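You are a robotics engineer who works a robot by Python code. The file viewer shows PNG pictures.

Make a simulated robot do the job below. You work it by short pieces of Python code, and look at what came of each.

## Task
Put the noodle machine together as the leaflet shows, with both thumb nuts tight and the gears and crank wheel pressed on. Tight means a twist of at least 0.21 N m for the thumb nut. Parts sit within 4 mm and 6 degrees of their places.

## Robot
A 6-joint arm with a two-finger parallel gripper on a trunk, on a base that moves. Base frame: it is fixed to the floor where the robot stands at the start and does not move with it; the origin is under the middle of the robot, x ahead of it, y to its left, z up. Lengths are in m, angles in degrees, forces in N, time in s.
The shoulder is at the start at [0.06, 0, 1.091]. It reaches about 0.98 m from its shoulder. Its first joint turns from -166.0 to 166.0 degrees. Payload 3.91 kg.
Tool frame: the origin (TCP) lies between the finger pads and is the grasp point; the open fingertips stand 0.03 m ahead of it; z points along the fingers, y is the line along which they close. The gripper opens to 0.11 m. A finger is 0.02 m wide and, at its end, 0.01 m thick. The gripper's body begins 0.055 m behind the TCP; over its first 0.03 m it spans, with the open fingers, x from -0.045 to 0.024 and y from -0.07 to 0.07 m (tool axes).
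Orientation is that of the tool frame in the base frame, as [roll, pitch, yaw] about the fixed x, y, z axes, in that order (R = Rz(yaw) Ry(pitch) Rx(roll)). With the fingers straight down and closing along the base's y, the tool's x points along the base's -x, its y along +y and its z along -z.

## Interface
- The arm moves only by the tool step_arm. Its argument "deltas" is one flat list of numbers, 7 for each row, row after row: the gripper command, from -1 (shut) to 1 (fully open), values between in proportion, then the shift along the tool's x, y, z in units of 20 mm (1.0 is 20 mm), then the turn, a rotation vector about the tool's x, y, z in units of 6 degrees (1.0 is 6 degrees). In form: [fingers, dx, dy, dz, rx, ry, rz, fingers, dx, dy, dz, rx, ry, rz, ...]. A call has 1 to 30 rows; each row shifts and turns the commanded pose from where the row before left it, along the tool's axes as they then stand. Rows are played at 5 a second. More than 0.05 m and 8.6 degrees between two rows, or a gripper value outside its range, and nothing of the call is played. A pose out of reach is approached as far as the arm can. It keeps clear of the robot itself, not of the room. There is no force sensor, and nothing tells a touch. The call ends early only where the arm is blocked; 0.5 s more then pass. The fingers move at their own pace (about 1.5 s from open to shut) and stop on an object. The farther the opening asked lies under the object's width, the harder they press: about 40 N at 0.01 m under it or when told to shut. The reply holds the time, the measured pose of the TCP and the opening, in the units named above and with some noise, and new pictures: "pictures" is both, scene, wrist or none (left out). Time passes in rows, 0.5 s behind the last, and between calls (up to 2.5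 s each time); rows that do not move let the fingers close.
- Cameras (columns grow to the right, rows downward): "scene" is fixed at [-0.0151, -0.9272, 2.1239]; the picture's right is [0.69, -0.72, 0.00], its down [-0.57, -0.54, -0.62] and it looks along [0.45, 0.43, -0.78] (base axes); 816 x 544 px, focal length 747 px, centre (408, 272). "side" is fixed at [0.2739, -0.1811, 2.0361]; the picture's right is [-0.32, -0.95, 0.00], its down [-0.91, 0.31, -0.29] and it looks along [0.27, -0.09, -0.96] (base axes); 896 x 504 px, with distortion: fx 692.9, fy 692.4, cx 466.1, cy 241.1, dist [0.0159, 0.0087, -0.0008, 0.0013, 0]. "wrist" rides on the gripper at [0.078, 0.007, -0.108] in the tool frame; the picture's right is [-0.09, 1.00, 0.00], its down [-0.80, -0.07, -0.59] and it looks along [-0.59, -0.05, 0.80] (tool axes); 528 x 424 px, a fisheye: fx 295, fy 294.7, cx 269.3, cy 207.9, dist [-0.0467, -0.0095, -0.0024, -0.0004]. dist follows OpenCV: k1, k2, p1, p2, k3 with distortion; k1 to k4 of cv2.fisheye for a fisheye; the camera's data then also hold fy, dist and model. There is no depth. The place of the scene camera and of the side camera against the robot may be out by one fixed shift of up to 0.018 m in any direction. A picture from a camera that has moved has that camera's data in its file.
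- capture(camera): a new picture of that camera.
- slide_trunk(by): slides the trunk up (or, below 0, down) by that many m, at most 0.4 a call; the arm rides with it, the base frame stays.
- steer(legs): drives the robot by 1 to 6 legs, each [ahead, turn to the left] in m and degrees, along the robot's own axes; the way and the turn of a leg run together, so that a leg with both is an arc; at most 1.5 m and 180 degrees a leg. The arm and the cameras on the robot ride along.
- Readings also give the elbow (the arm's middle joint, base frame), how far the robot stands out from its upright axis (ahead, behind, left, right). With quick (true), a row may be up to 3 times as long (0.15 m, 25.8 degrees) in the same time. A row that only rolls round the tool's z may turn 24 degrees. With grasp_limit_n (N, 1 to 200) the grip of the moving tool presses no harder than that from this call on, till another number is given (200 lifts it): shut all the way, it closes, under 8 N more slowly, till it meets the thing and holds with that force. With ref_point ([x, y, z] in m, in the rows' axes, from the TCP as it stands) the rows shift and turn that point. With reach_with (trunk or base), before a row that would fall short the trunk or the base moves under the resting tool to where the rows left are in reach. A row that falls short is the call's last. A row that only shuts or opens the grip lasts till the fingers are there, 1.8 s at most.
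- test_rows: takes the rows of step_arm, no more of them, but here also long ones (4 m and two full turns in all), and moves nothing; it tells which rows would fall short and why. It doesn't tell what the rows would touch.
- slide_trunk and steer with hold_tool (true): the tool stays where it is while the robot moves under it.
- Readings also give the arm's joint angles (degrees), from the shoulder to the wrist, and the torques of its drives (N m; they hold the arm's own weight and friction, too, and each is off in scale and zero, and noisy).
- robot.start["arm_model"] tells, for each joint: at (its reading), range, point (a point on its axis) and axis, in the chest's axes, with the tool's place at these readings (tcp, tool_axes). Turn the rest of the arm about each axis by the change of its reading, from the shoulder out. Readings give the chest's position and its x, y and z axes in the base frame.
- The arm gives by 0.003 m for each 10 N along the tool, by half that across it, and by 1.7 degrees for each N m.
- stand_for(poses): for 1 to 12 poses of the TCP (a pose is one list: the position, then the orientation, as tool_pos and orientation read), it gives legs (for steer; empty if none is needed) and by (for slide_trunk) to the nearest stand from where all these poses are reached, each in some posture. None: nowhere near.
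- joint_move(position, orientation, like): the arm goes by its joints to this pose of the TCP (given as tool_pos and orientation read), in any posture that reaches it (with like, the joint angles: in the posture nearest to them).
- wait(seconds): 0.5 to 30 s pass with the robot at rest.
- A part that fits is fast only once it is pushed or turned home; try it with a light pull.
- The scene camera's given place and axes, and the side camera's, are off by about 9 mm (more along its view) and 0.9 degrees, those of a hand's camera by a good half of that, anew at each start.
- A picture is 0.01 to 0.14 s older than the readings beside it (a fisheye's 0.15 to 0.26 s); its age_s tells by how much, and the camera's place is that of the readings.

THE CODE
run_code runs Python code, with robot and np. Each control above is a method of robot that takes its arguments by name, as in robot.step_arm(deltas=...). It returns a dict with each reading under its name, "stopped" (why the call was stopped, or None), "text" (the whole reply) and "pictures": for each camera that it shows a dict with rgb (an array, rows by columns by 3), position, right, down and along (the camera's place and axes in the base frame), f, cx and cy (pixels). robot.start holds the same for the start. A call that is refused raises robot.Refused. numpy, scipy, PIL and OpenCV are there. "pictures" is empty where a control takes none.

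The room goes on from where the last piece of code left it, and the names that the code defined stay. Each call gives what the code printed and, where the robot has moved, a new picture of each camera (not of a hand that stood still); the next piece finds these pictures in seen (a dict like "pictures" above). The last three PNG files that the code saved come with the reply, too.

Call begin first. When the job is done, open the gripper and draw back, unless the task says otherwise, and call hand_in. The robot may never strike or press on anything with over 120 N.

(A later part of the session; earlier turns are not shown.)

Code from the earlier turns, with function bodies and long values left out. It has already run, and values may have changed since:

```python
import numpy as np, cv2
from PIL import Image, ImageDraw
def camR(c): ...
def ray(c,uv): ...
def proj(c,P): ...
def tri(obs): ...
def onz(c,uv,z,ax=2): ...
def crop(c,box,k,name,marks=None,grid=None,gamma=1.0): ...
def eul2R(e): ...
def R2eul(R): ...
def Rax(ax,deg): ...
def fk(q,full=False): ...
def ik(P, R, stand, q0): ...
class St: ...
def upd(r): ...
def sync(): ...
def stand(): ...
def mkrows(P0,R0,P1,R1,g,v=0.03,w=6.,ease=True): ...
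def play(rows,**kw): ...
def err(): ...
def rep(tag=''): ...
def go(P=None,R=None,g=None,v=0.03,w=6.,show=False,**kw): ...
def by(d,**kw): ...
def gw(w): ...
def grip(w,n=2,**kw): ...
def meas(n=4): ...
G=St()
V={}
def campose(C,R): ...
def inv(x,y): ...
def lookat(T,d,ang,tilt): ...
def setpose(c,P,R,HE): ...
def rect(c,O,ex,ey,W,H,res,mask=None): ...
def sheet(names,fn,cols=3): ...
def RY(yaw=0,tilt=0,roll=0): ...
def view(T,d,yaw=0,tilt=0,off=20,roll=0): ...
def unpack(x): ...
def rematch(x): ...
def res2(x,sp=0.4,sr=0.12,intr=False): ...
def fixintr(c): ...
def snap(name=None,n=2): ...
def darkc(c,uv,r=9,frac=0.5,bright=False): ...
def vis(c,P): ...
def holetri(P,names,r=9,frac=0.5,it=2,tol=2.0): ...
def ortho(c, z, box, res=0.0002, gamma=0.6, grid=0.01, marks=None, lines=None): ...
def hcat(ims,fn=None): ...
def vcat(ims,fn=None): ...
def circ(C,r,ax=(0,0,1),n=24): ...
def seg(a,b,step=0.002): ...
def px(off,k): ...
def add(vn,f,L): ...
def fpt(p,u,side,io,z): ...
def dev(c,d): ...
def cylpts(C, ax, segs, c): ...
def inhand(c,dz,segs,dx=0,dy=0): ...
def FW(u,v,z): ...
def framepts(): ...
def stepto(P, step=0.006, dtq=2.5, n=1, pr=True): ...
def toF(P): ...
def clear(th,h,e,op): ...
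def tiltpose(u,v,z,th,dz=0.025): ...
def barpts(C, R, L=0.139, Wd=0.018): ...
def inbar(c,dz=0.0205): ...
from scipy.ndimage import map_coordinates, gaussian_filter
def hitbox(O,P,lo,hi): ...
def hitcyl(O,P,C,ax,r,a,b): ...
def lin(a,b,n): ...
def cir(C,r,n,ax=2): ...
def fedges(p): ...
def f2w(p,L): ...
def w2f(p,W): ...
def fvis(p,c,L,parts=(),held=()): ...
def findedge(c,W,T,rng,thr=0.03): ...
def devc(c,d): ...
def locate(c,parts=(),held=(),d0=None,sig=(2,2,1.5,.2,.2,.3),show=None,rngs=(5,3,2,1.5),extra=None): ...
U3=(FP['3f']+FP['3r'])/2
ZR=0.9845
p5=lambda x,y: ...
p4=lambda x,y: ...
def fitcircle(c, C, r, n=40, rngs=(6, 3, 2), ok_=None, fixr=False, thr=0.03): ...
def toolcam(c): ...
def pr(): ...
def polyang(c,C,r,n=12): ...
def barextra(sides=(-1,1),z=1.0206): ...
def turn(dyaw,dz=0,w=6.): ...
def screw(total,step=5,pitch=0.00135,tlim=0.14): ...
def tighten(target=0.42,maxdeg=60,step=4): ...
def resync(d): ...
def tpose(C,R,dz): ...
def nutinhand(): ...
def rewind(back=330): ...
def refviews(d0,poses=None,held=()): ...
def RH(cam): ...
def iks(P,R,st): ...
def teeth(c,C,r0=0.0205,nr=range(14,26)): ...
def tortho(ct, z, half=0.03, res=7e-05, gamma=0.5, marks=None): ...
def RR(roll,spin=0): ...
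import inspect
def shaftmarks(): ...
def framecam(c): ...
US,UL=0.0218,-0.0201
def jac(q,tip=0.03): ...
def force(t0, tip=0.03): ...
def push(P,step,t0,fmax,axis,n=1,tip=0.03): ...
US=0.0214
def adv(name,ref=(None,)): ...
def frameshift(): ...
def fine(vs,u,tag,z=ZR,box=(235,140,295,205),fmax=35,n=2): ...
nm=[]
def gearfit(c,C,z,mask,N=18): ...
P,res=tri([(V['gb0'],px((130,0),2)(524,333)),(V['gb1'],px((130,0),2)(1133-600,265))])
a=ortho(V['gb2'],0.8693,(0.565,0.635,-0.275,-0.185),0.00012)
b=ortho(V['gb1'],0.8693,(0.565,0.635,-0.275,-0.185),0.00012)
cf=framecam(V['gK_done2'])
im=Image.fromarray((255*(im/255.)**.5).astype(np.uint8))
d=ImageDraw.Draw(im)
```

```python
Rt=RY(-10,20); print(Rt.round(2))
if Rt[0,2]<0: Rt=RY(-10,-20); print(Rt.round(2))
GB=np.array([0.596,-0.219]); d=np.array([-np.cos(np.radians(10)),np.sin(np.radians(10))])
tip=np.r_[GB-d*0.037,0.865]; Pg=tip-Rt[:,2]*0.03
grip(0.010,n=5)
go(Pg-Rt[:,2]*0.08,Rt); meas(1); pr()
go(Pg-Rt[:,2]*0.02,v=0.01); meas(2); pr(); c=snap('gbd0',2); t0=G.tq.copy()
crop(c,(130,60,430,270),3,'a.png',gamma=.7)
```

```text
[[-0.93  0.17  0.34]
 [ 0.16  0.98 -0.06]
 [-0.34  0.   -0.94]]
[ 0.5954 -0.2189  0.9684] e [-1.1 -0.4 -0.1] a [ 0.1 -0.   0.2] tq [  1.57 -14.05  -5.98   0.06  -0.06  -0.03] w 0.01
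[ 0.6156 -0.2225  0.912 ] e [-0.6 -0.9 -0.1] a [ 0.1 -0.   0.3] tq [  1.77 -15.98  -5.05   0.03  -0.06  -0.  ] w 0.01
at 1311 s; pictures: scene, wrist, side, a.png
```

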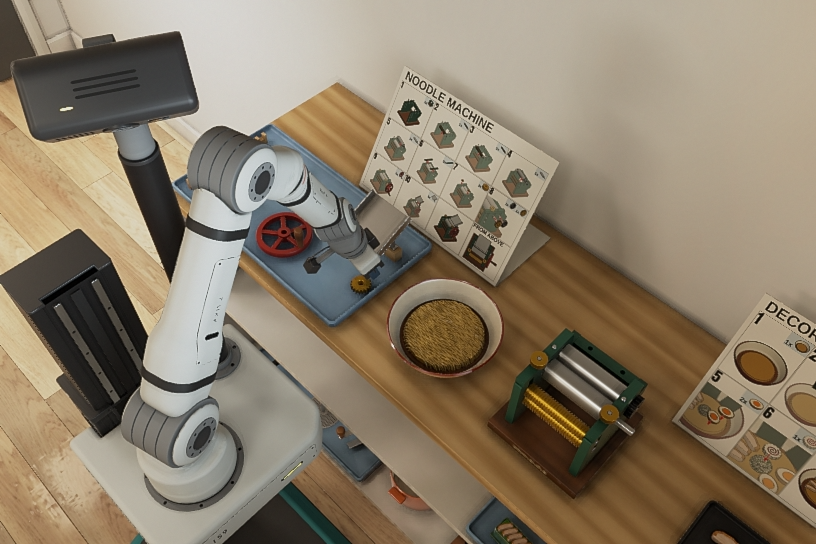

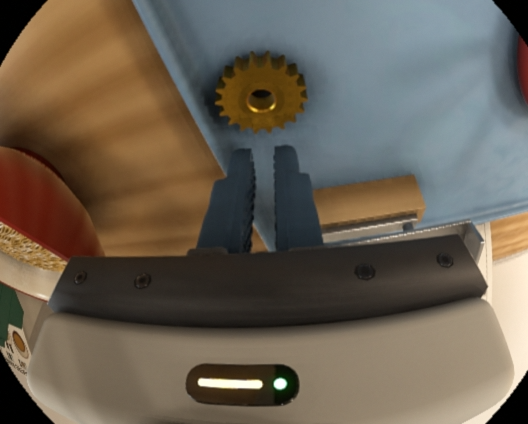

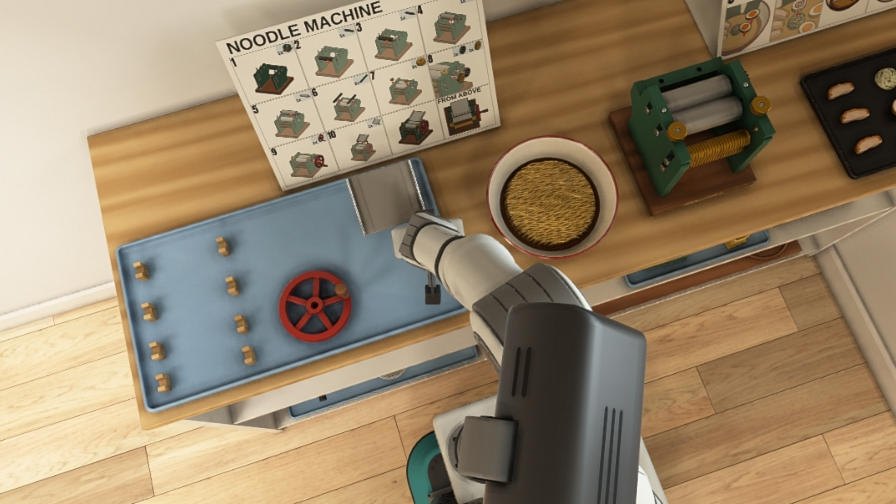

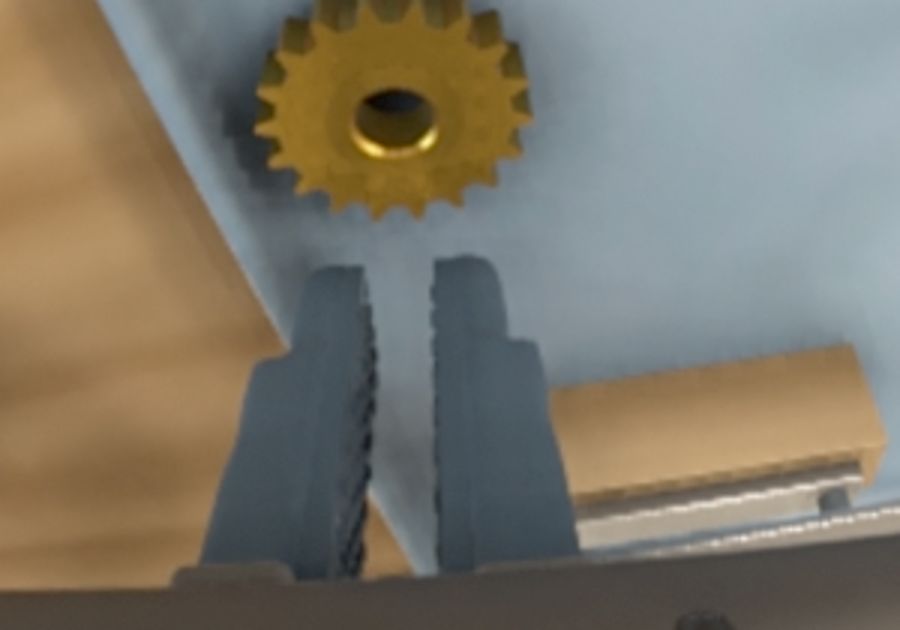

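```python
ok=stepto(Pg,step=0.005,dtq=2.0)
if ok:
    meas(1); t0=G.tq.copy()
    for i in range(5):
        by(np.r_[d*0.01,0],v=0.003); meas(1); print(G.P.round(4),force(t0).round(1))
    c=snap('gbd1',2)
    by(np.r_[-d*0.004,0],v=0.003)
    go(G.P-G.R[:,2]*0.06,v=0.015)
    go([0.56,-0.21,0.98],RY(0)); meas(2); c2=snap('gb4',3)
    print(gearfit(c2,(0.553,-0.211),0.8693,lambda im:im[:,0]-im[:,2]>40))
    hcat([crop(x,(130,0,430,270),2.5,None,gamma=.7) for x in (c,c2)],'a.png')
```

```text
[ 0.6173 -0.2228  0.9073] e [-1.3 -0.7  0.4] a [ 0.1 -0.   0.3] tq [  1.61 -16.11  -5.14   0.05  -0.04   0.04] w 0.01
[ 0.619  -0.223   0.9026] e [-0.6 -1.3 -0.8] a [ 0.1 -0.   0.3] tq [  1.4  -16.14  -5.37   0.04  -0.04   0.04] w 0.01
[ 0.6206 -0.2233  0.8979] e [-0.6 -0.9  1.1] a [ 0.1 -0.   0.4] tq [  1.62 -16.72  -5.06   0.09   0.01   0.04] w 0.01
[ 0.6223 -0.2236  0.8932] e [-0.9 -0.2 -0.2] a [ 0.1 -0.   0.3] tq [  1.47 -16.67  -5.06   0.01  -0.02   0.04] w 0.01
[ 0.6125 -0.2219  0.8932] [-0.6 -0.2 -1.5]
[ 0.6026 -0.2202  0.8932] [-0.  -0.2 -2.2]
[ 0.5928 -0.2184  0.8932] [ 0.1 -0.7 -2.7]
[ 0.5829 -0.2167  0.8932] [ 0.3 -0.5 -3.2]
[ 0.5731 -0.215   0.8932] [-0.1 -0.4 -3.7]
(array([ 0.5519, -0.2114]), 0.0205, 18, -8.9)
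at 1333 s; pictures: scene, wrist, side, a.png
```

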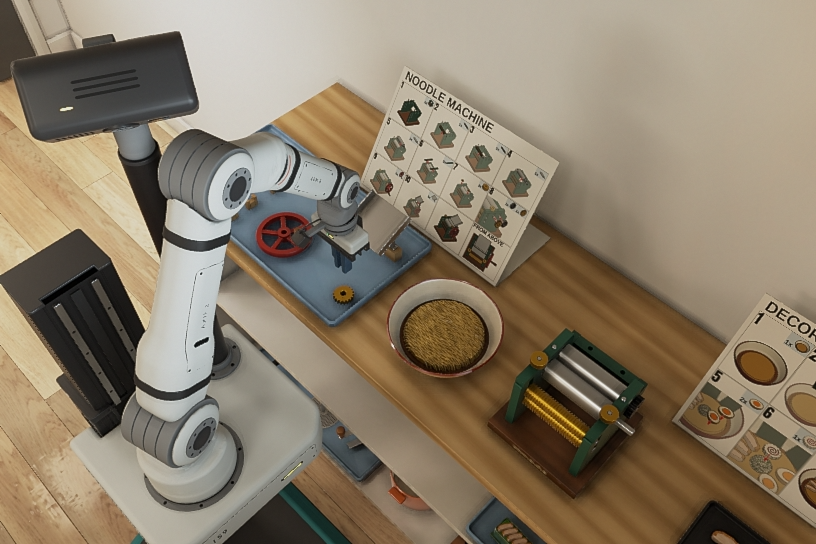

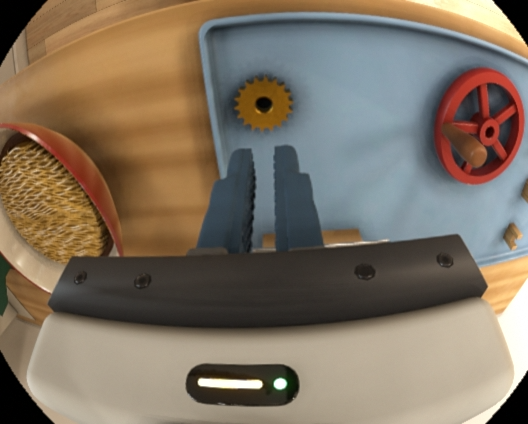

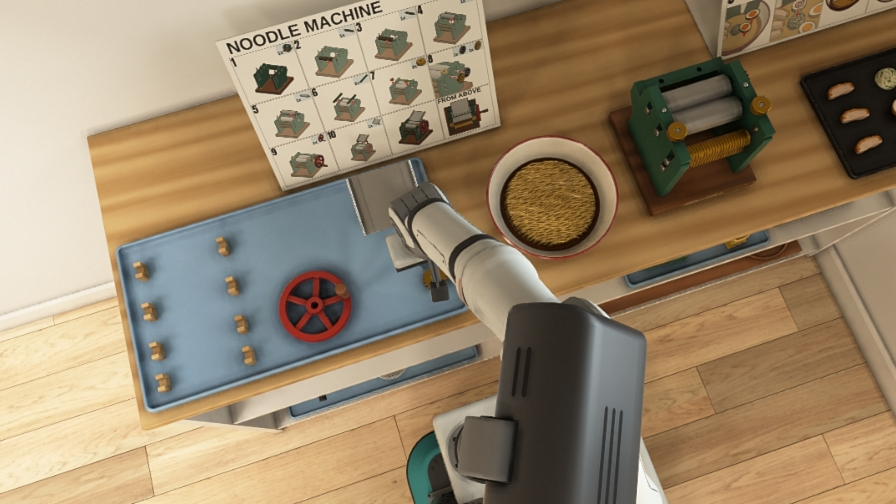

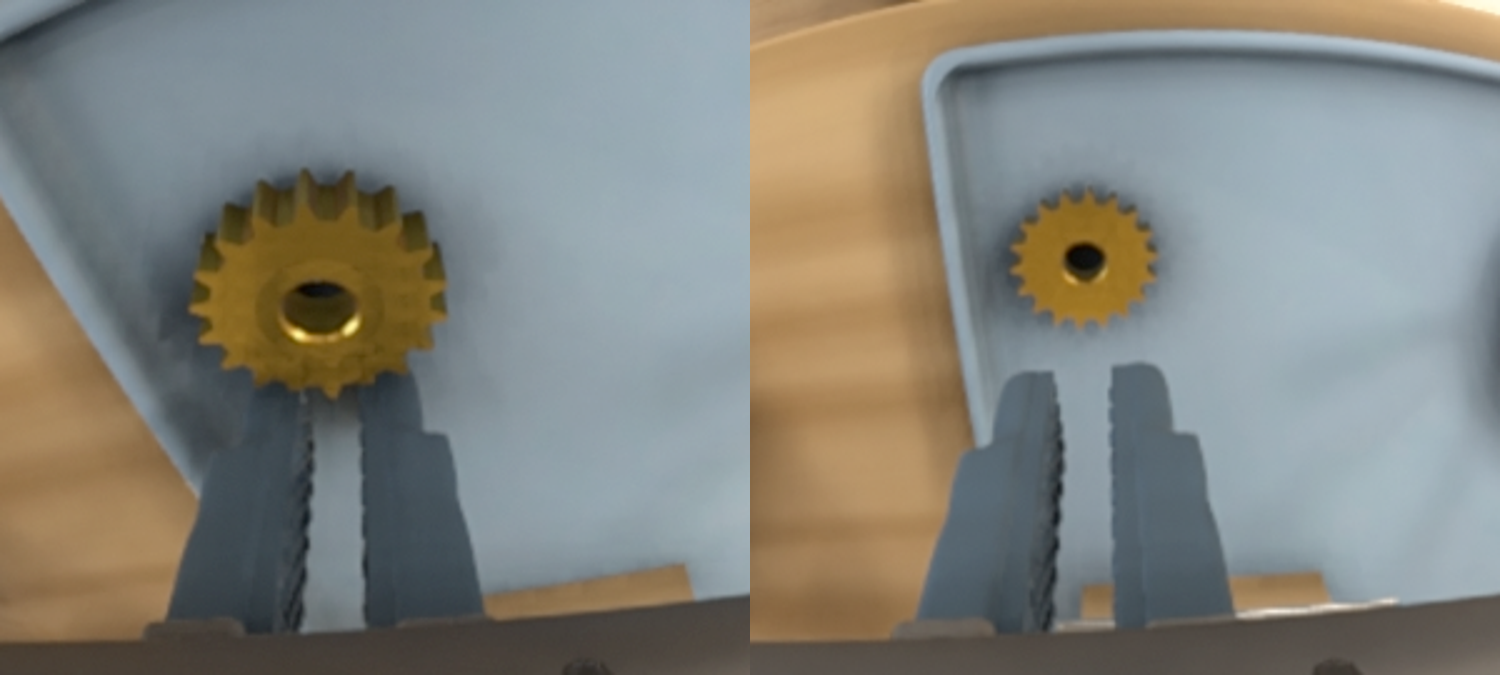

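```python
grip(0.054,n=5)
GB=np.array([0.5519,-0.2114]); Rg=RY(-68.9)
go([*GB,0.97],Rg,w=8); go([*GB,0.925],v=0.01); meas(2); c=snap('gBpre',3); pr()
print(gearfit(c,GB,0.8693,lambda im:im[:,0]-im[:,2]>40), fitcircle(c,[*GB,0.8693],0.007,rngs=(3,2,1.5)))
crop(c,(170,60,370,240),4,'a.png',marks=proj(c,np.r_[circ([*GB,0.8693],0.007,n=12),circ([*GB,0.8693],0.0222,n=36)]),gamma=.7)
```

```text
[ 0.5519 -0.2114  0.925 ] e [-0.8 -0.4  0.3] a [-0.1  0.1  0.1] tq [  1.58 -15.31  -5.28   0.12   0.18   0.04] w 0.0537
(array([ 0.5525, -0.2111]), 0.0205, 18, -9.3) (array([ 0.5524, -0.2113,  0.8693]), np.float64(0.005990829105555046), 40, 0.07)
at 1341 s; pictures: scene, wrist, side, a.png
```

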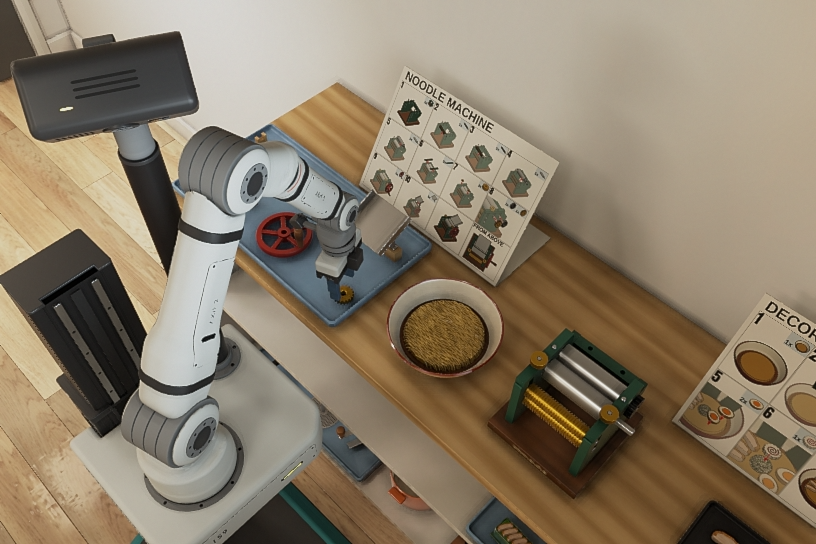

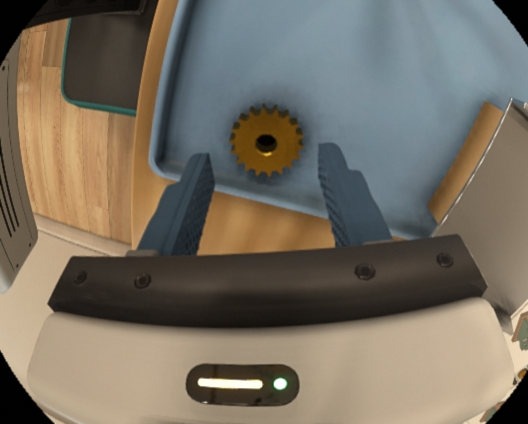

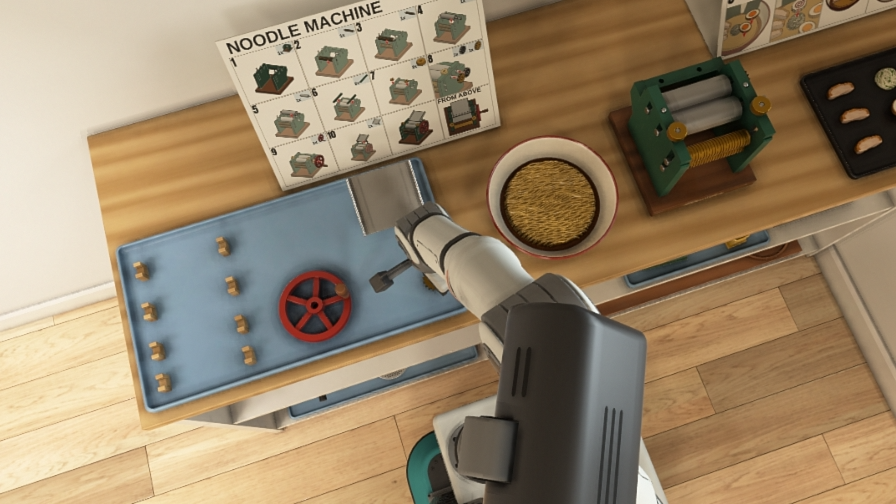

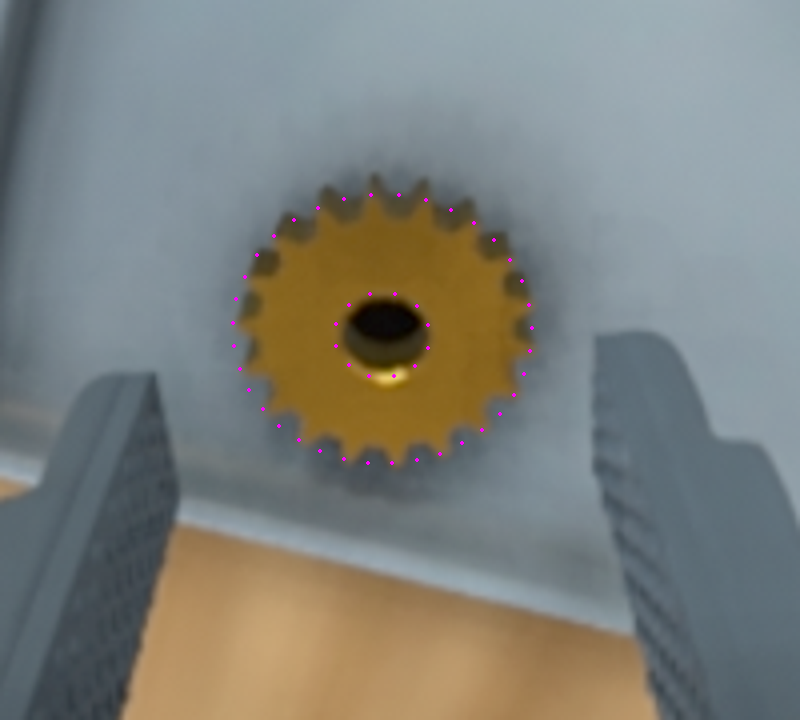

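```python
GB=np.array([0.5524,-0.2112])
go([*GB,0.905],v=0.006)
ok=stepto([*GB,0.891],step=0.005,dtq=2.0)
if ok:
    grip(0.042,n=3); play([[-1,0,0,0,0,0,0]]*5); meas(1); pr()
    go([*GB,0.90],v=0.004); go([*GB,0.98],v=0.02); meas(1); pr()
    c=snap('gBup',3); ct=toolcam(c)
    print(fitcircle(ct,[0,0,0.0215],0.0065,rngs=(3,2,1.5)))
    tortho(ct,0.0215,marks=np.r_[circ([0,0,0],0.0065),circ([0,0,0],0.0225,n=36)],gamma=.6).save('a.png')
```

```text
[ 0.5524 -0.2112  0.9003] e [-1.2  0.5 -1.3] a [-0.1  0.1  0.1] tq [  1.62 -16.07  -4.99   0.13   0.17  -0.01] w 0.0537
[ 0.5524 -0.2112  0.8957] e [-0.3 -1.6 -1. ] a [-0.1  0.1  0.1] tq [  1.68 -15.85  -4.7    0.12   0.21   0.04] w 0.0537
[ 0.5524 -0.2112  0.891 ] e [-0.5 -1.2  0.6] a [-0.1  0.1  0.1] tq [  1.83 -16.19  -4.82   0.16   0.18   0.05] w 0.0537
[ 0.5524 -0.2112  0.891 ] e [-0.5 -1.1  0.3] a [-0.1  0.1  0.1] tq [  1.71 -15.9   -4.77   0.2    0.08  -0.02] w 0.0396
[ 0.5524 -0.2112  0.98  ] e [ 0.6  0.7 -1.3] a [-0.1  0.1  0.1] tq [  1.75 -14.39  -6.55   0.1    0.12   0.04] w 0.0396
(array([ 0.0002, -0.0002,  0.0215]), np.float64(0.006361859891462884), 39, 0.11)
at 1353 s; pictures: scene, wrist, side, a.png
```

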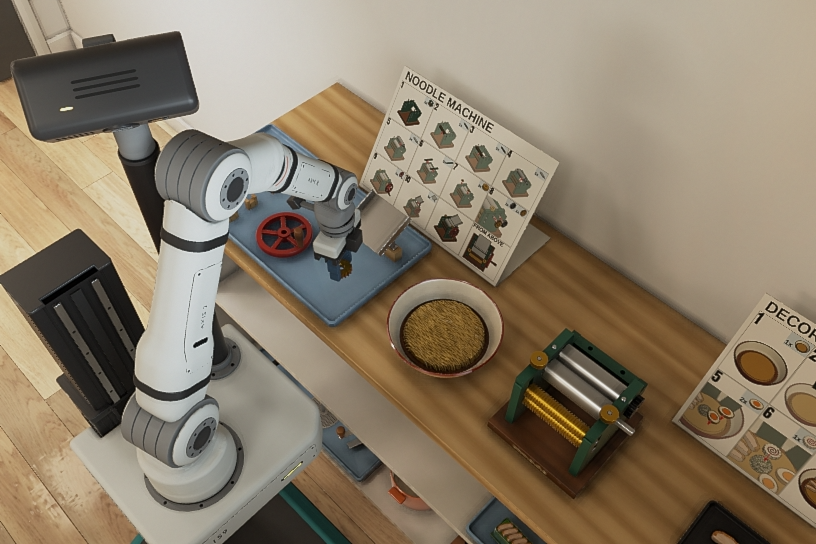

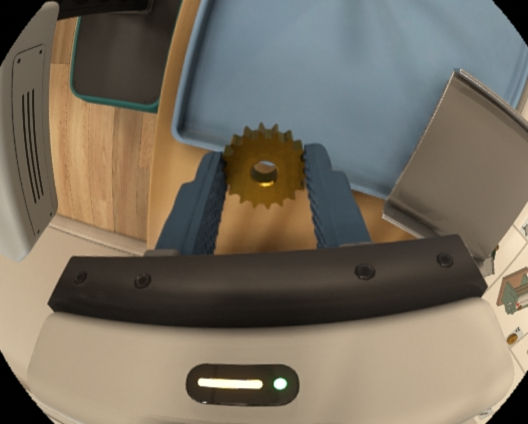

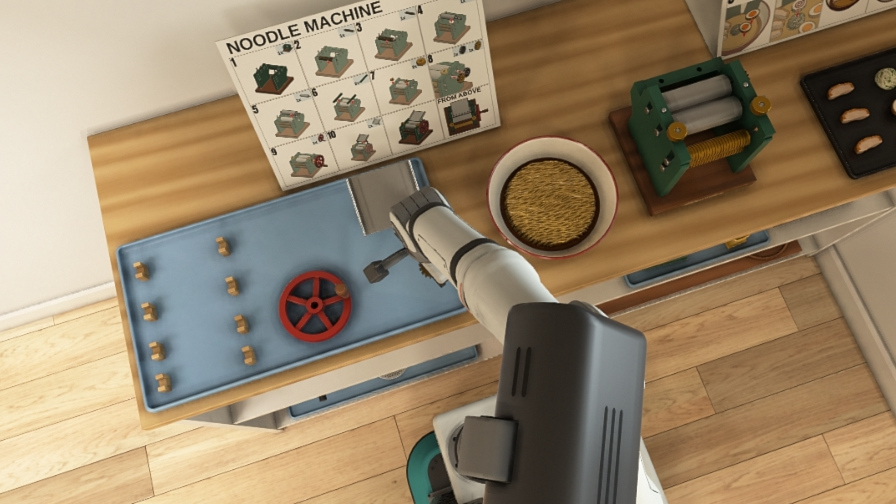

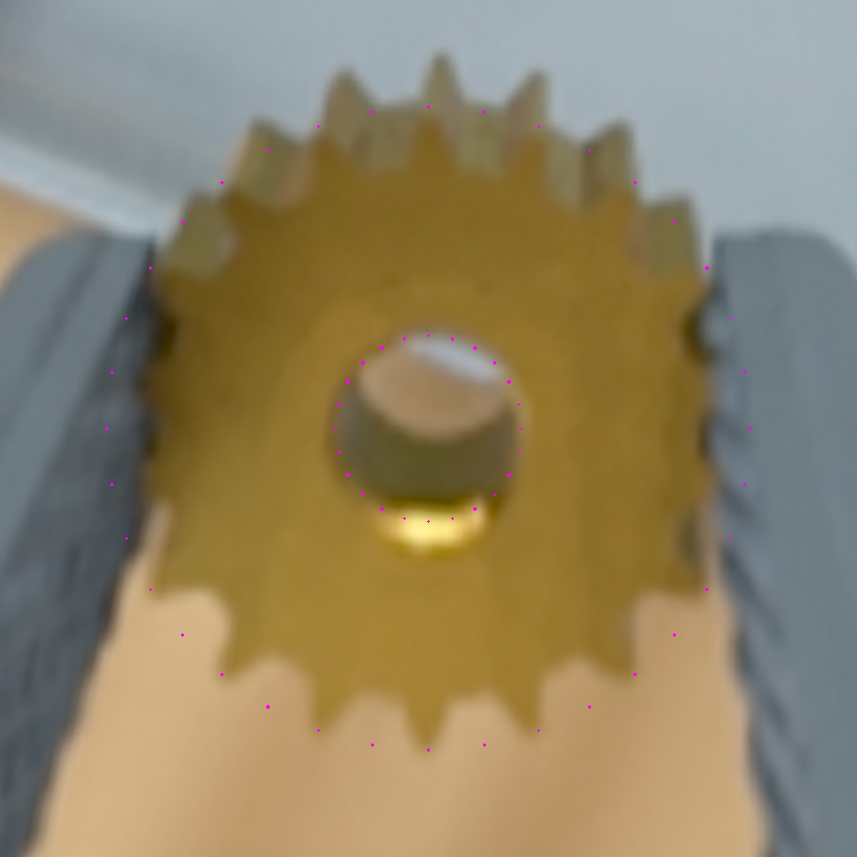

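```python
go([0.57,-0.23,1.06],Rg); go([0.60,-0.275,1.13],RR(0),w=8); rep()
r=upd(robot.steer(legs=[[0.52,0]])); meas(2); sync(); print(stand()); rep()
go(FW(0,-0.15,1.13),RR(0))
go(FW(-0.005,-0.16,1.09),RR(45),w=5)
go(FW(UL,-0.175,1.03),RR(80),w=5)
go(FW(UL+0.025,-0.175,ZR),RR(90),w=5,v=0.015); meas(2); pr()
c=snap('gB_a',3)
crop(c,(170,20,370,240),4,'a.png',marks=proj(c,shaftmarks()),gamma=.6)
```

```text
cmd [ 0.6   -0.275  1.13 ] err mm [-0.4 -0.5 -0.8] deg [ 0.1  -0.   -0.09] w 0.0396 q [-96.  16.   0. 100.   0.  64.   6.] tq [  1.46 -14.14  -0.43  -8.98   0.     0.29   0.1 ]
(0.1026, -0.7803, -90.5, 1.0907)
 cmd [ 0.5958 -0.8004  1.1288] err mm [0. 0. 0.] deg [0. 0. 0.] w 0.0396 q [-96.  16.   0. 100.   0.  64.   6.] tq [  1.56 -14.1   -0.46  -8.86   0.15   0.23   0.04]
[ 0.658  -0.8913  0.9845] e [-1.3  0.8  0.1] a [ 0.2 -0.  -0.1] tq [  1.65 -22.9   -5.28   1.14   1.56   0.05] w 0.0396
at 1372 s; pictures: scene, wrist, side, a.png
```

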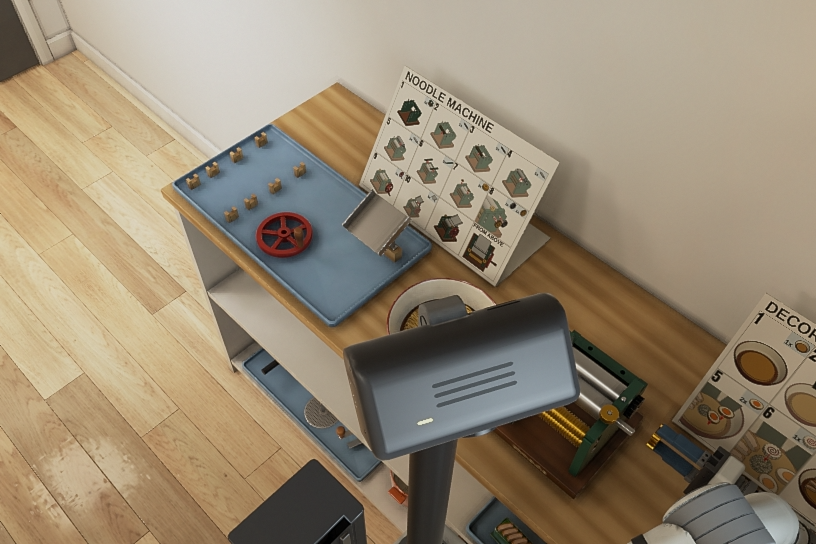

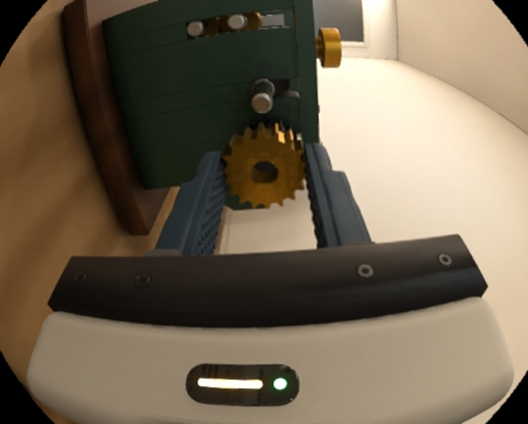

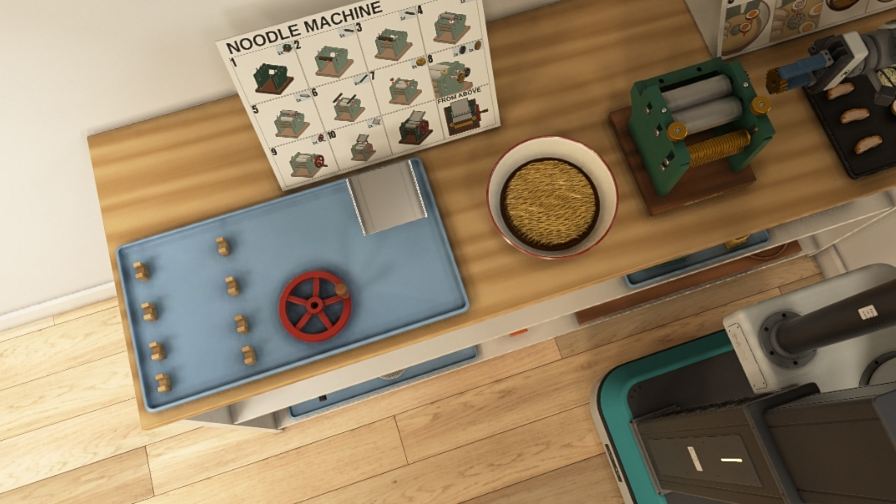

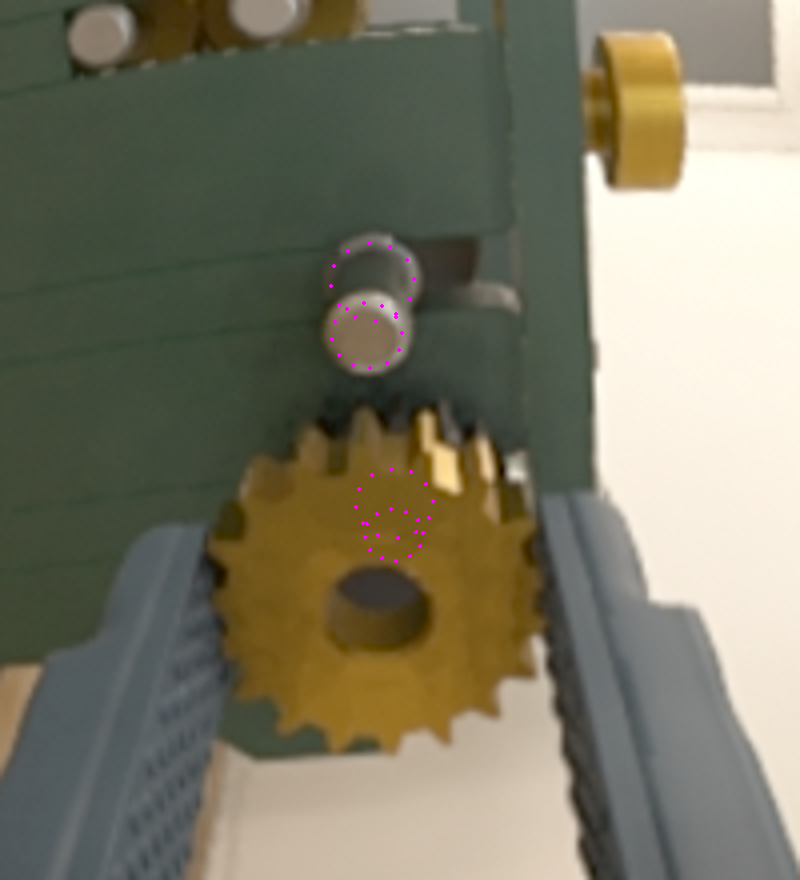

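```python
R90=RR(90); names=[]
for i,(u,v,dz) in enumerate([(0.03,-0.165,0),(0.005,-0.16,0.025),(0.005,-0.16,-0.015),(0.003,-0.156,0),(-0.005,-0.156,0)]):
    go(FW(u,v,ZR+dz),R90,v=0.01); meas(1); c=snap('gB_b%d'%i,3); names.append('gB_b%d'%i)
def shafttri(names,u,vt,z=ZR):
    obs=[]
    for n in names:
        cf=framecam(V[n]); C,r,k,m=fitcircle(cf,[u,z,vt],0.006,rngs=(4,3,2,1.5)); print(n,C.round(4),round(r,5),k,m)
        if abs(r-0.006)<0.0004: obs.append((cf,proj(cf,C)))
    P,res=tri(obs); print('tri u,z,-v',P,res); return P
shafttri(names+['gB_a'],UL,0.115)
def blackphase(c,fn):
    cf=framecam(c); C,r,k,m=fitcircle(cf,[US,ZR,0.095],0.006,rngs=(4,3,2,1.5)); print('short',C,r)
    im=rect(cf,[US+0.03,ZR-0.03,0.0935],[0,1,0],[-1,0,0],0.06,0.09,0.0001); im=Image.fromarray((255*(im/255.)**.5).astype(np.uint8)); d=ImageDraw.Draw(im)
    for k in range(18):
        a_=np.radians(180+20*k); m=(C[0]+0.0225*np.cos(a_),C[1]+0.0225*np.sin(a_)); X,Y=(m[1]-ZR+0.03)/0.0001,(US+0.03-m[0])/0.0001; d.ellipse([X-2,Y-2,X+2,Y+2],fill=(255,0,255))
    if fn: im.save(fn)
    return im
blackphase(V['gB_b0'],'a.png')
```

```text
gB_b0 [-0.0194  0.9841  0.115 ] 0.00613 38 0.06
gB_b1 [-0.0201  0.9845  0.115 ] 0.00624 38 0.06
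gB_b2 [-0.0205  0.9843  0.115 ] 0.00625 40 0.06
gB_b3 [-0.0203  0.9845  0.115 ] 0.00618 38 0.05
gB_b4 [-0.0199  0.985   0.115 ] 0.00652 31 0.09
gB_a [-0.0193  0.9847  0.115 ] 0.00624 40 0.06
tri u,z,-v [-0.0194  0.9843  0.113 ] [array([ 0.4, -0.4]), array([0.4, 0.1]), array([-0.2,  1. ]), array([-0.1,  0.4]), array([-0.6, -1. ])]
short [0.0228 0.9837 0.095 ] 0.005538091960479498
at 1381 s; pictures: scene, wrist, side, a.png
```

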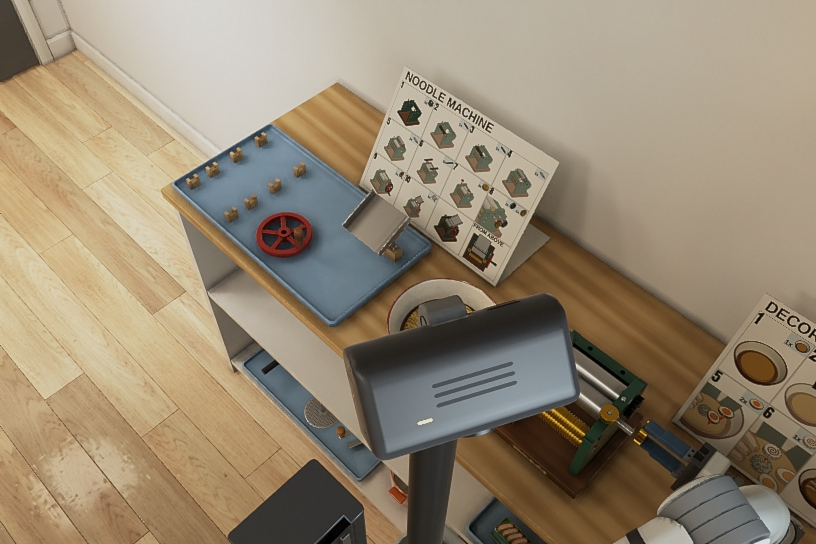

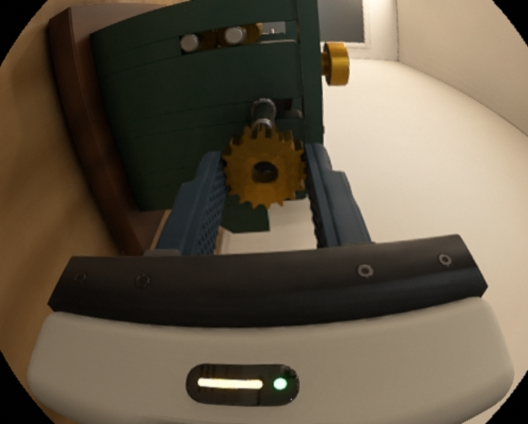

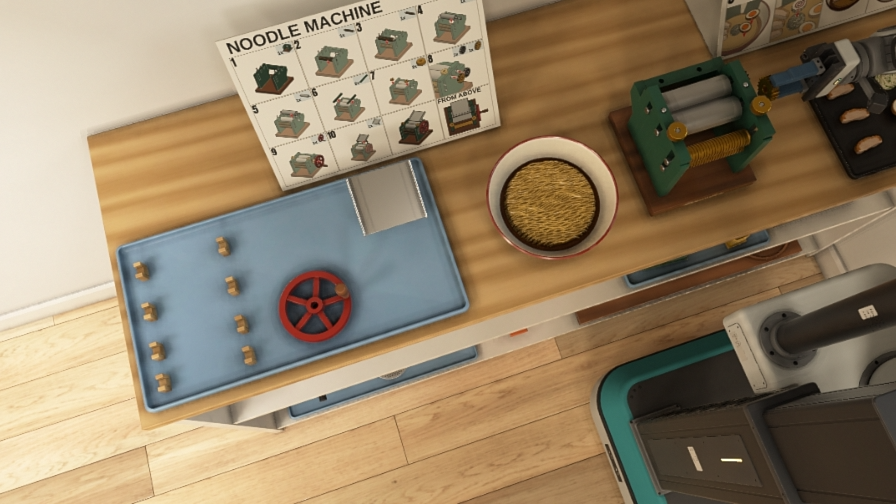

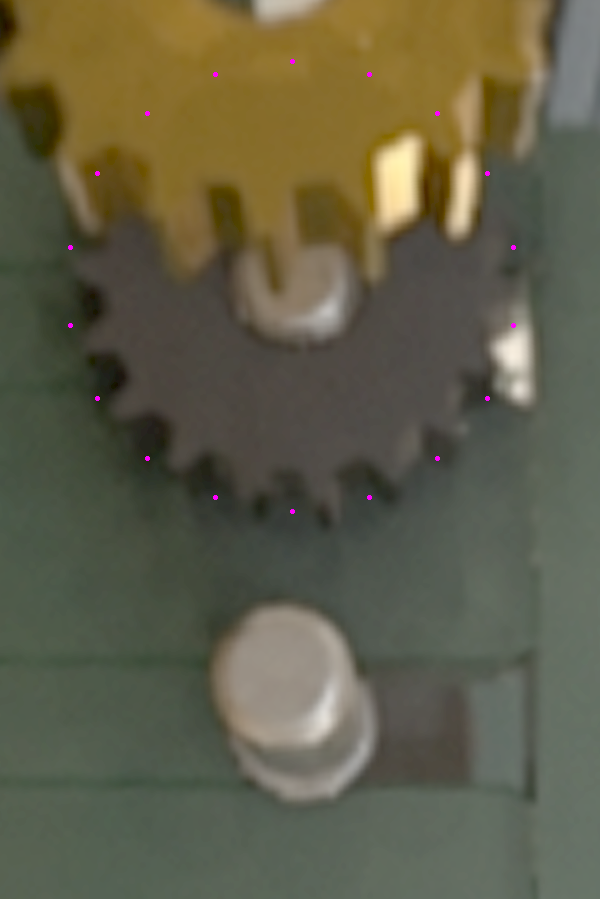

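```python
UL2=-0.0200
go(FW(UL2,-0.156,ZR),R90,v=0.004); go(FW(UL2,-0.151,ZR),R90,v=0.002); meas(3); t0=G.tq.copy()
ok=push(FW(UL2,-0.124,ZR),0.003,t0,4,[0,1,0])
c=snap('gB_c',2)
if ok:
    ims=fine(np.arange(-0.122,-0.1119,0.001),UL2,'Bin',fmax=12,box=(225,125,305,215))
    vcat([hcat(ims[:6]),hcat(ims[6:])] if len(ims)>6 else [hcat(ims)],'a.png')
else: crop(c,(170,20,370,240),4,'a.png',gamma=.6)
```

```text
[-0.02   -0.148   0.9845] e [0.  1.7 0.6] a [ 0.2 -0.  -0.1] F [-0.1 -0.  -0.1] dtq [ 0.06 -0.2   0.39 -0.02 -0.01  0.02] w 0.0396
[-0.02   -0.145   0.9845] e [ 1.2  1.7 -1.3] a [ 0.2 -0.  -0.1] F [-0.2  0.1  0.1] dtq [-0.02  0.15  0.3   0.01  0.04  0.05] w 0.0396
[-0.02   -0.142   0.9845] e [0.2 1.3 1.5] a [ 0.2 -0.  -0.1] F [ 0.4 -0.4  1.3] dtq [ 0.29 -0.45 -0.04  0.25  0.22  0.07] w 0.0396
[-0.02   -0.139   0.9845] e [0.1 1.7 1.5] a [ 0.2 -0.  -0.1] F [ 0.1  0.2 -0. ] dtq [-0.08 -0.18  0.2   0.02 -0.02  0.05] w 0.0396
[-0.02   -0.136   0.9845] e [1.2 0.9 1.3] a [ 0.2 -0.  -0.1] F [ 0.  -0.2  0. ] dtq [0.16 0.38 0.13 0.04 0.01 0.04] w 0.0396
[-0.02   -0.133   0.9845] e [0.9 1.6 0.3] a [ 0.2 -0.  -0.1] F [-0.2  0.  -0.1] dtq [ 0.02  0.46  0.14 -0.01  0.02  0.05] w 0.0396
[-0.02   -0.13    0.9845] e [-1.3  1.1  0.2] a [ 0.2 -0.  -0.1] F [-0.2  0.2 -0.1] dtq [-0.08  0.3   0.26 -0.03  0.02  0.03] w 0.0396
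[-0.02   -0.127   0.9845] e [-0.6  1.7  0.5] a [ 0.2 -0.  -0.1] F [-0.9 -0.   0.1] dtq [ 0.06  0.18  0.56 -0.14  0.12  0.04] w 0.0396
[-0.02   -0.124   0.9845] e [-1.2  1.2  1.8] a [ 0.2 -0.  -0.1] F [-0.2  0.4  0.5] dtq [-0.15  0.09  0.32  0.05  0.13 -0.  ] w 0.0396
cmd -0.1220 act [ -20.2 -120.5  983.9] F [-0.4 -0.3 -0.1] J7 0.01 w 0.0396
cmd -0.1210 act [ -20.7 -118.3  984.6] F [-0.3 -0.4  0.4] J7 0.04 w 0.0396
cmd -0.1200 act [ -19.9 -117.6  986.2] F [ 0.8  0.1 -0.4] J7 0.01 w 0.0396
cmd -0.1190 act [ -19.2 -116.4  984.7] F [-0.   0.1  0. ] J7 0.07 w 0.0396
cmd -0.1180 act [ -19.2 -116.4  984.7] F [-0.1 -0.2 -0.1] J7 0.03 w 0.0396
cmd -0.1170 act [ -20.  -113.6  985.2] F [ 0.7 -0.5  0.7] J7 0.03 w 0.0396
cmd -0.1160 act [ -20.3 -113.8  985.9] F [-1.4 -0.1 -0.9] J7 0.02 w 0.0396
cmd -0.1150 act [ -20.3 -113.8  985.9] F [-0.  3. -2.] J7 0.03 w 0.0396
cmd -0.1140 act [ -20.4 -113.7  985.9] F [-1.5  4.6  1. ] J7 0.05 w 0.0396
cmd -0.1130 act [ -20.4 -113.7  985.9] F [0.5 6.6 1.2] J7 0.05 w 0.0396
cmd -0.1120 act [ -20.4 -113.7  985.9] F [0.8 9.8 1.3] J7 0.04 w 0.0396
at 1412 s; pictures: scene, wrist, side, a.png
```

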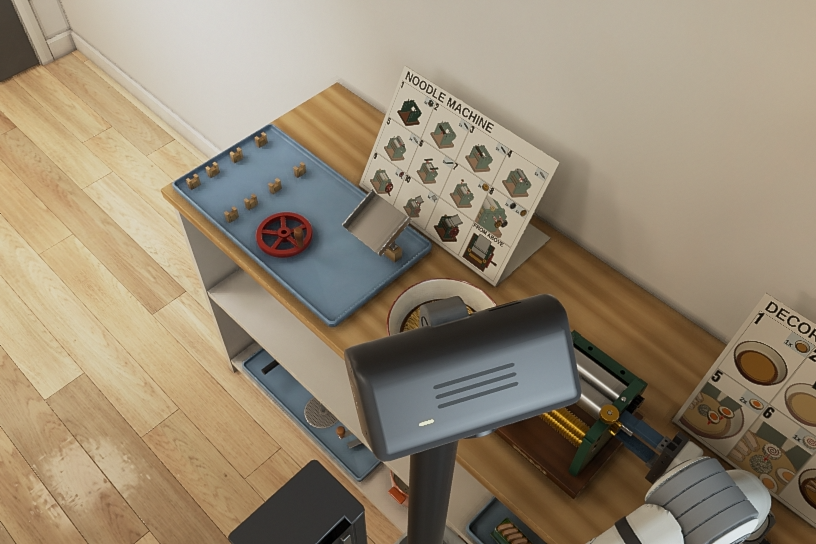

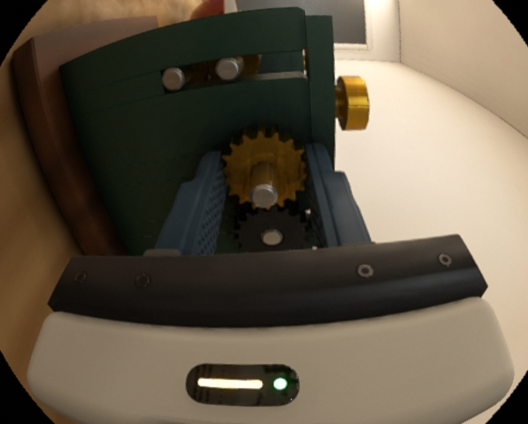

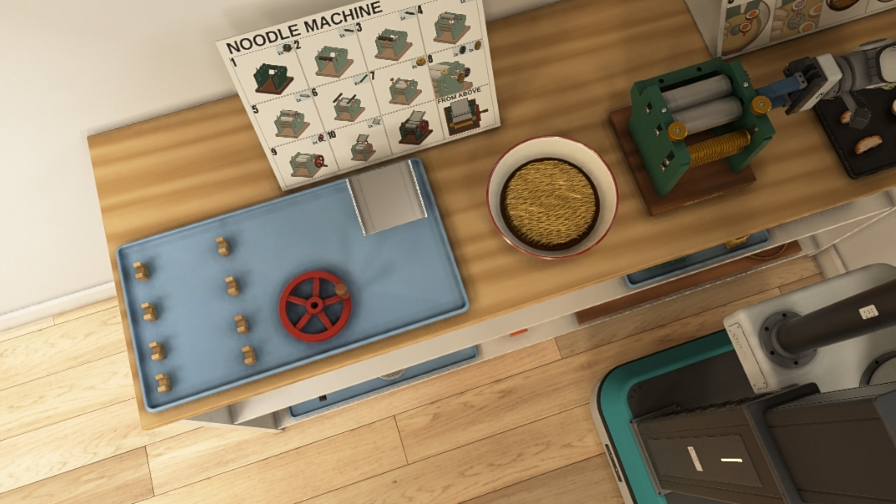

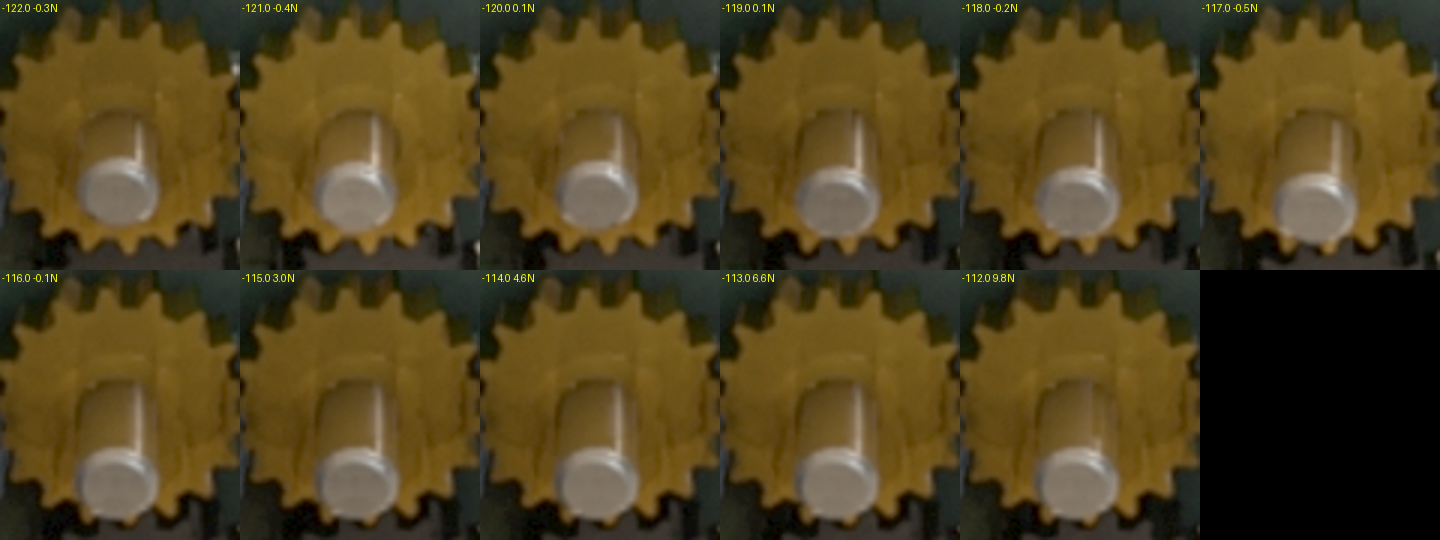

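```python
bx=(225,125,305,215)
ims=fine([-0.109,-0.106,-0.110,-0.114,-0.116],UL2,'Bin5',fmax=30,box=bx)
for v in [-0.117,-0.1175,-0.118,-0.1185]:
    ims+=fine([v],UL2,'Bout5',fmax=30,box=bx)
    if force(t0)[1]<-2.6: break
for dz in [-0.0006,-0.0012,0,0.0005,-0.0003]:
    ims+=fine([v],UL2,'Blat',z=ZR+dz,fmax=30,box=bx)
vcat([hcat(ims[:6]),hcat(ims[6:])],'a.png')
```

```text
cmd -0.1090 act [ -20.4 -113.7  985.9] F [ 1.2 15.9  1.4] J7 0.06 w 0.0396
cmd -0.1060 act [ -20.4 -113.6  985.8] F [ 1.4 22.3 -1.7] J7 -0.04 w 0.0396
cmd -0.1100 act [ -20.4 -113.6  985.8] F [ 0.8 12.8 -1.8] J7 -0.02 w 0.0396
cmd -0.1140 act [ -20.4 -113.6  985.8] F [ 0.3  6.6 -2. ] J7 -0.01 w 0.0396
cmd -0.1160 act [ -20.4 -113.6  985.9] F [0.9 0.4 3. ] J7 0.04 w 0.0396
cmd -0.1170 act [ -20.3 -113.7  985.8] F [ 0.6 -3.4 -0.3] J7 0.02 w 0.0396
cmd -0.1170 act [ -20.2 -113.7  985.8] F [ 0.6 -2.9 -0.1] J7 0.02 w 0.0396
cmd -0.1170 act [ -20.3 -113.7  985.8] F [-2.2 -2.  -4.3] J7 0.03 w 0.0396
cmd -0.1170 act [ -20.3 -113.7  985.8] F [-2.5 -1.9 -1.9] J7 0.03 w 0.0396
cmd -0.1170 act [ -20.4 -113.7  985.9] F [-1.7 -1.9  2.3] J7 0.05 w 0.0396
cmd -0.1170 act [ -20.5 -113.7  985.8] F [-2.5 -2.2 -1.2] J7 0.04 w 0.0396
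at 1428 s; pictures: scene, wrist, side, a.png
```

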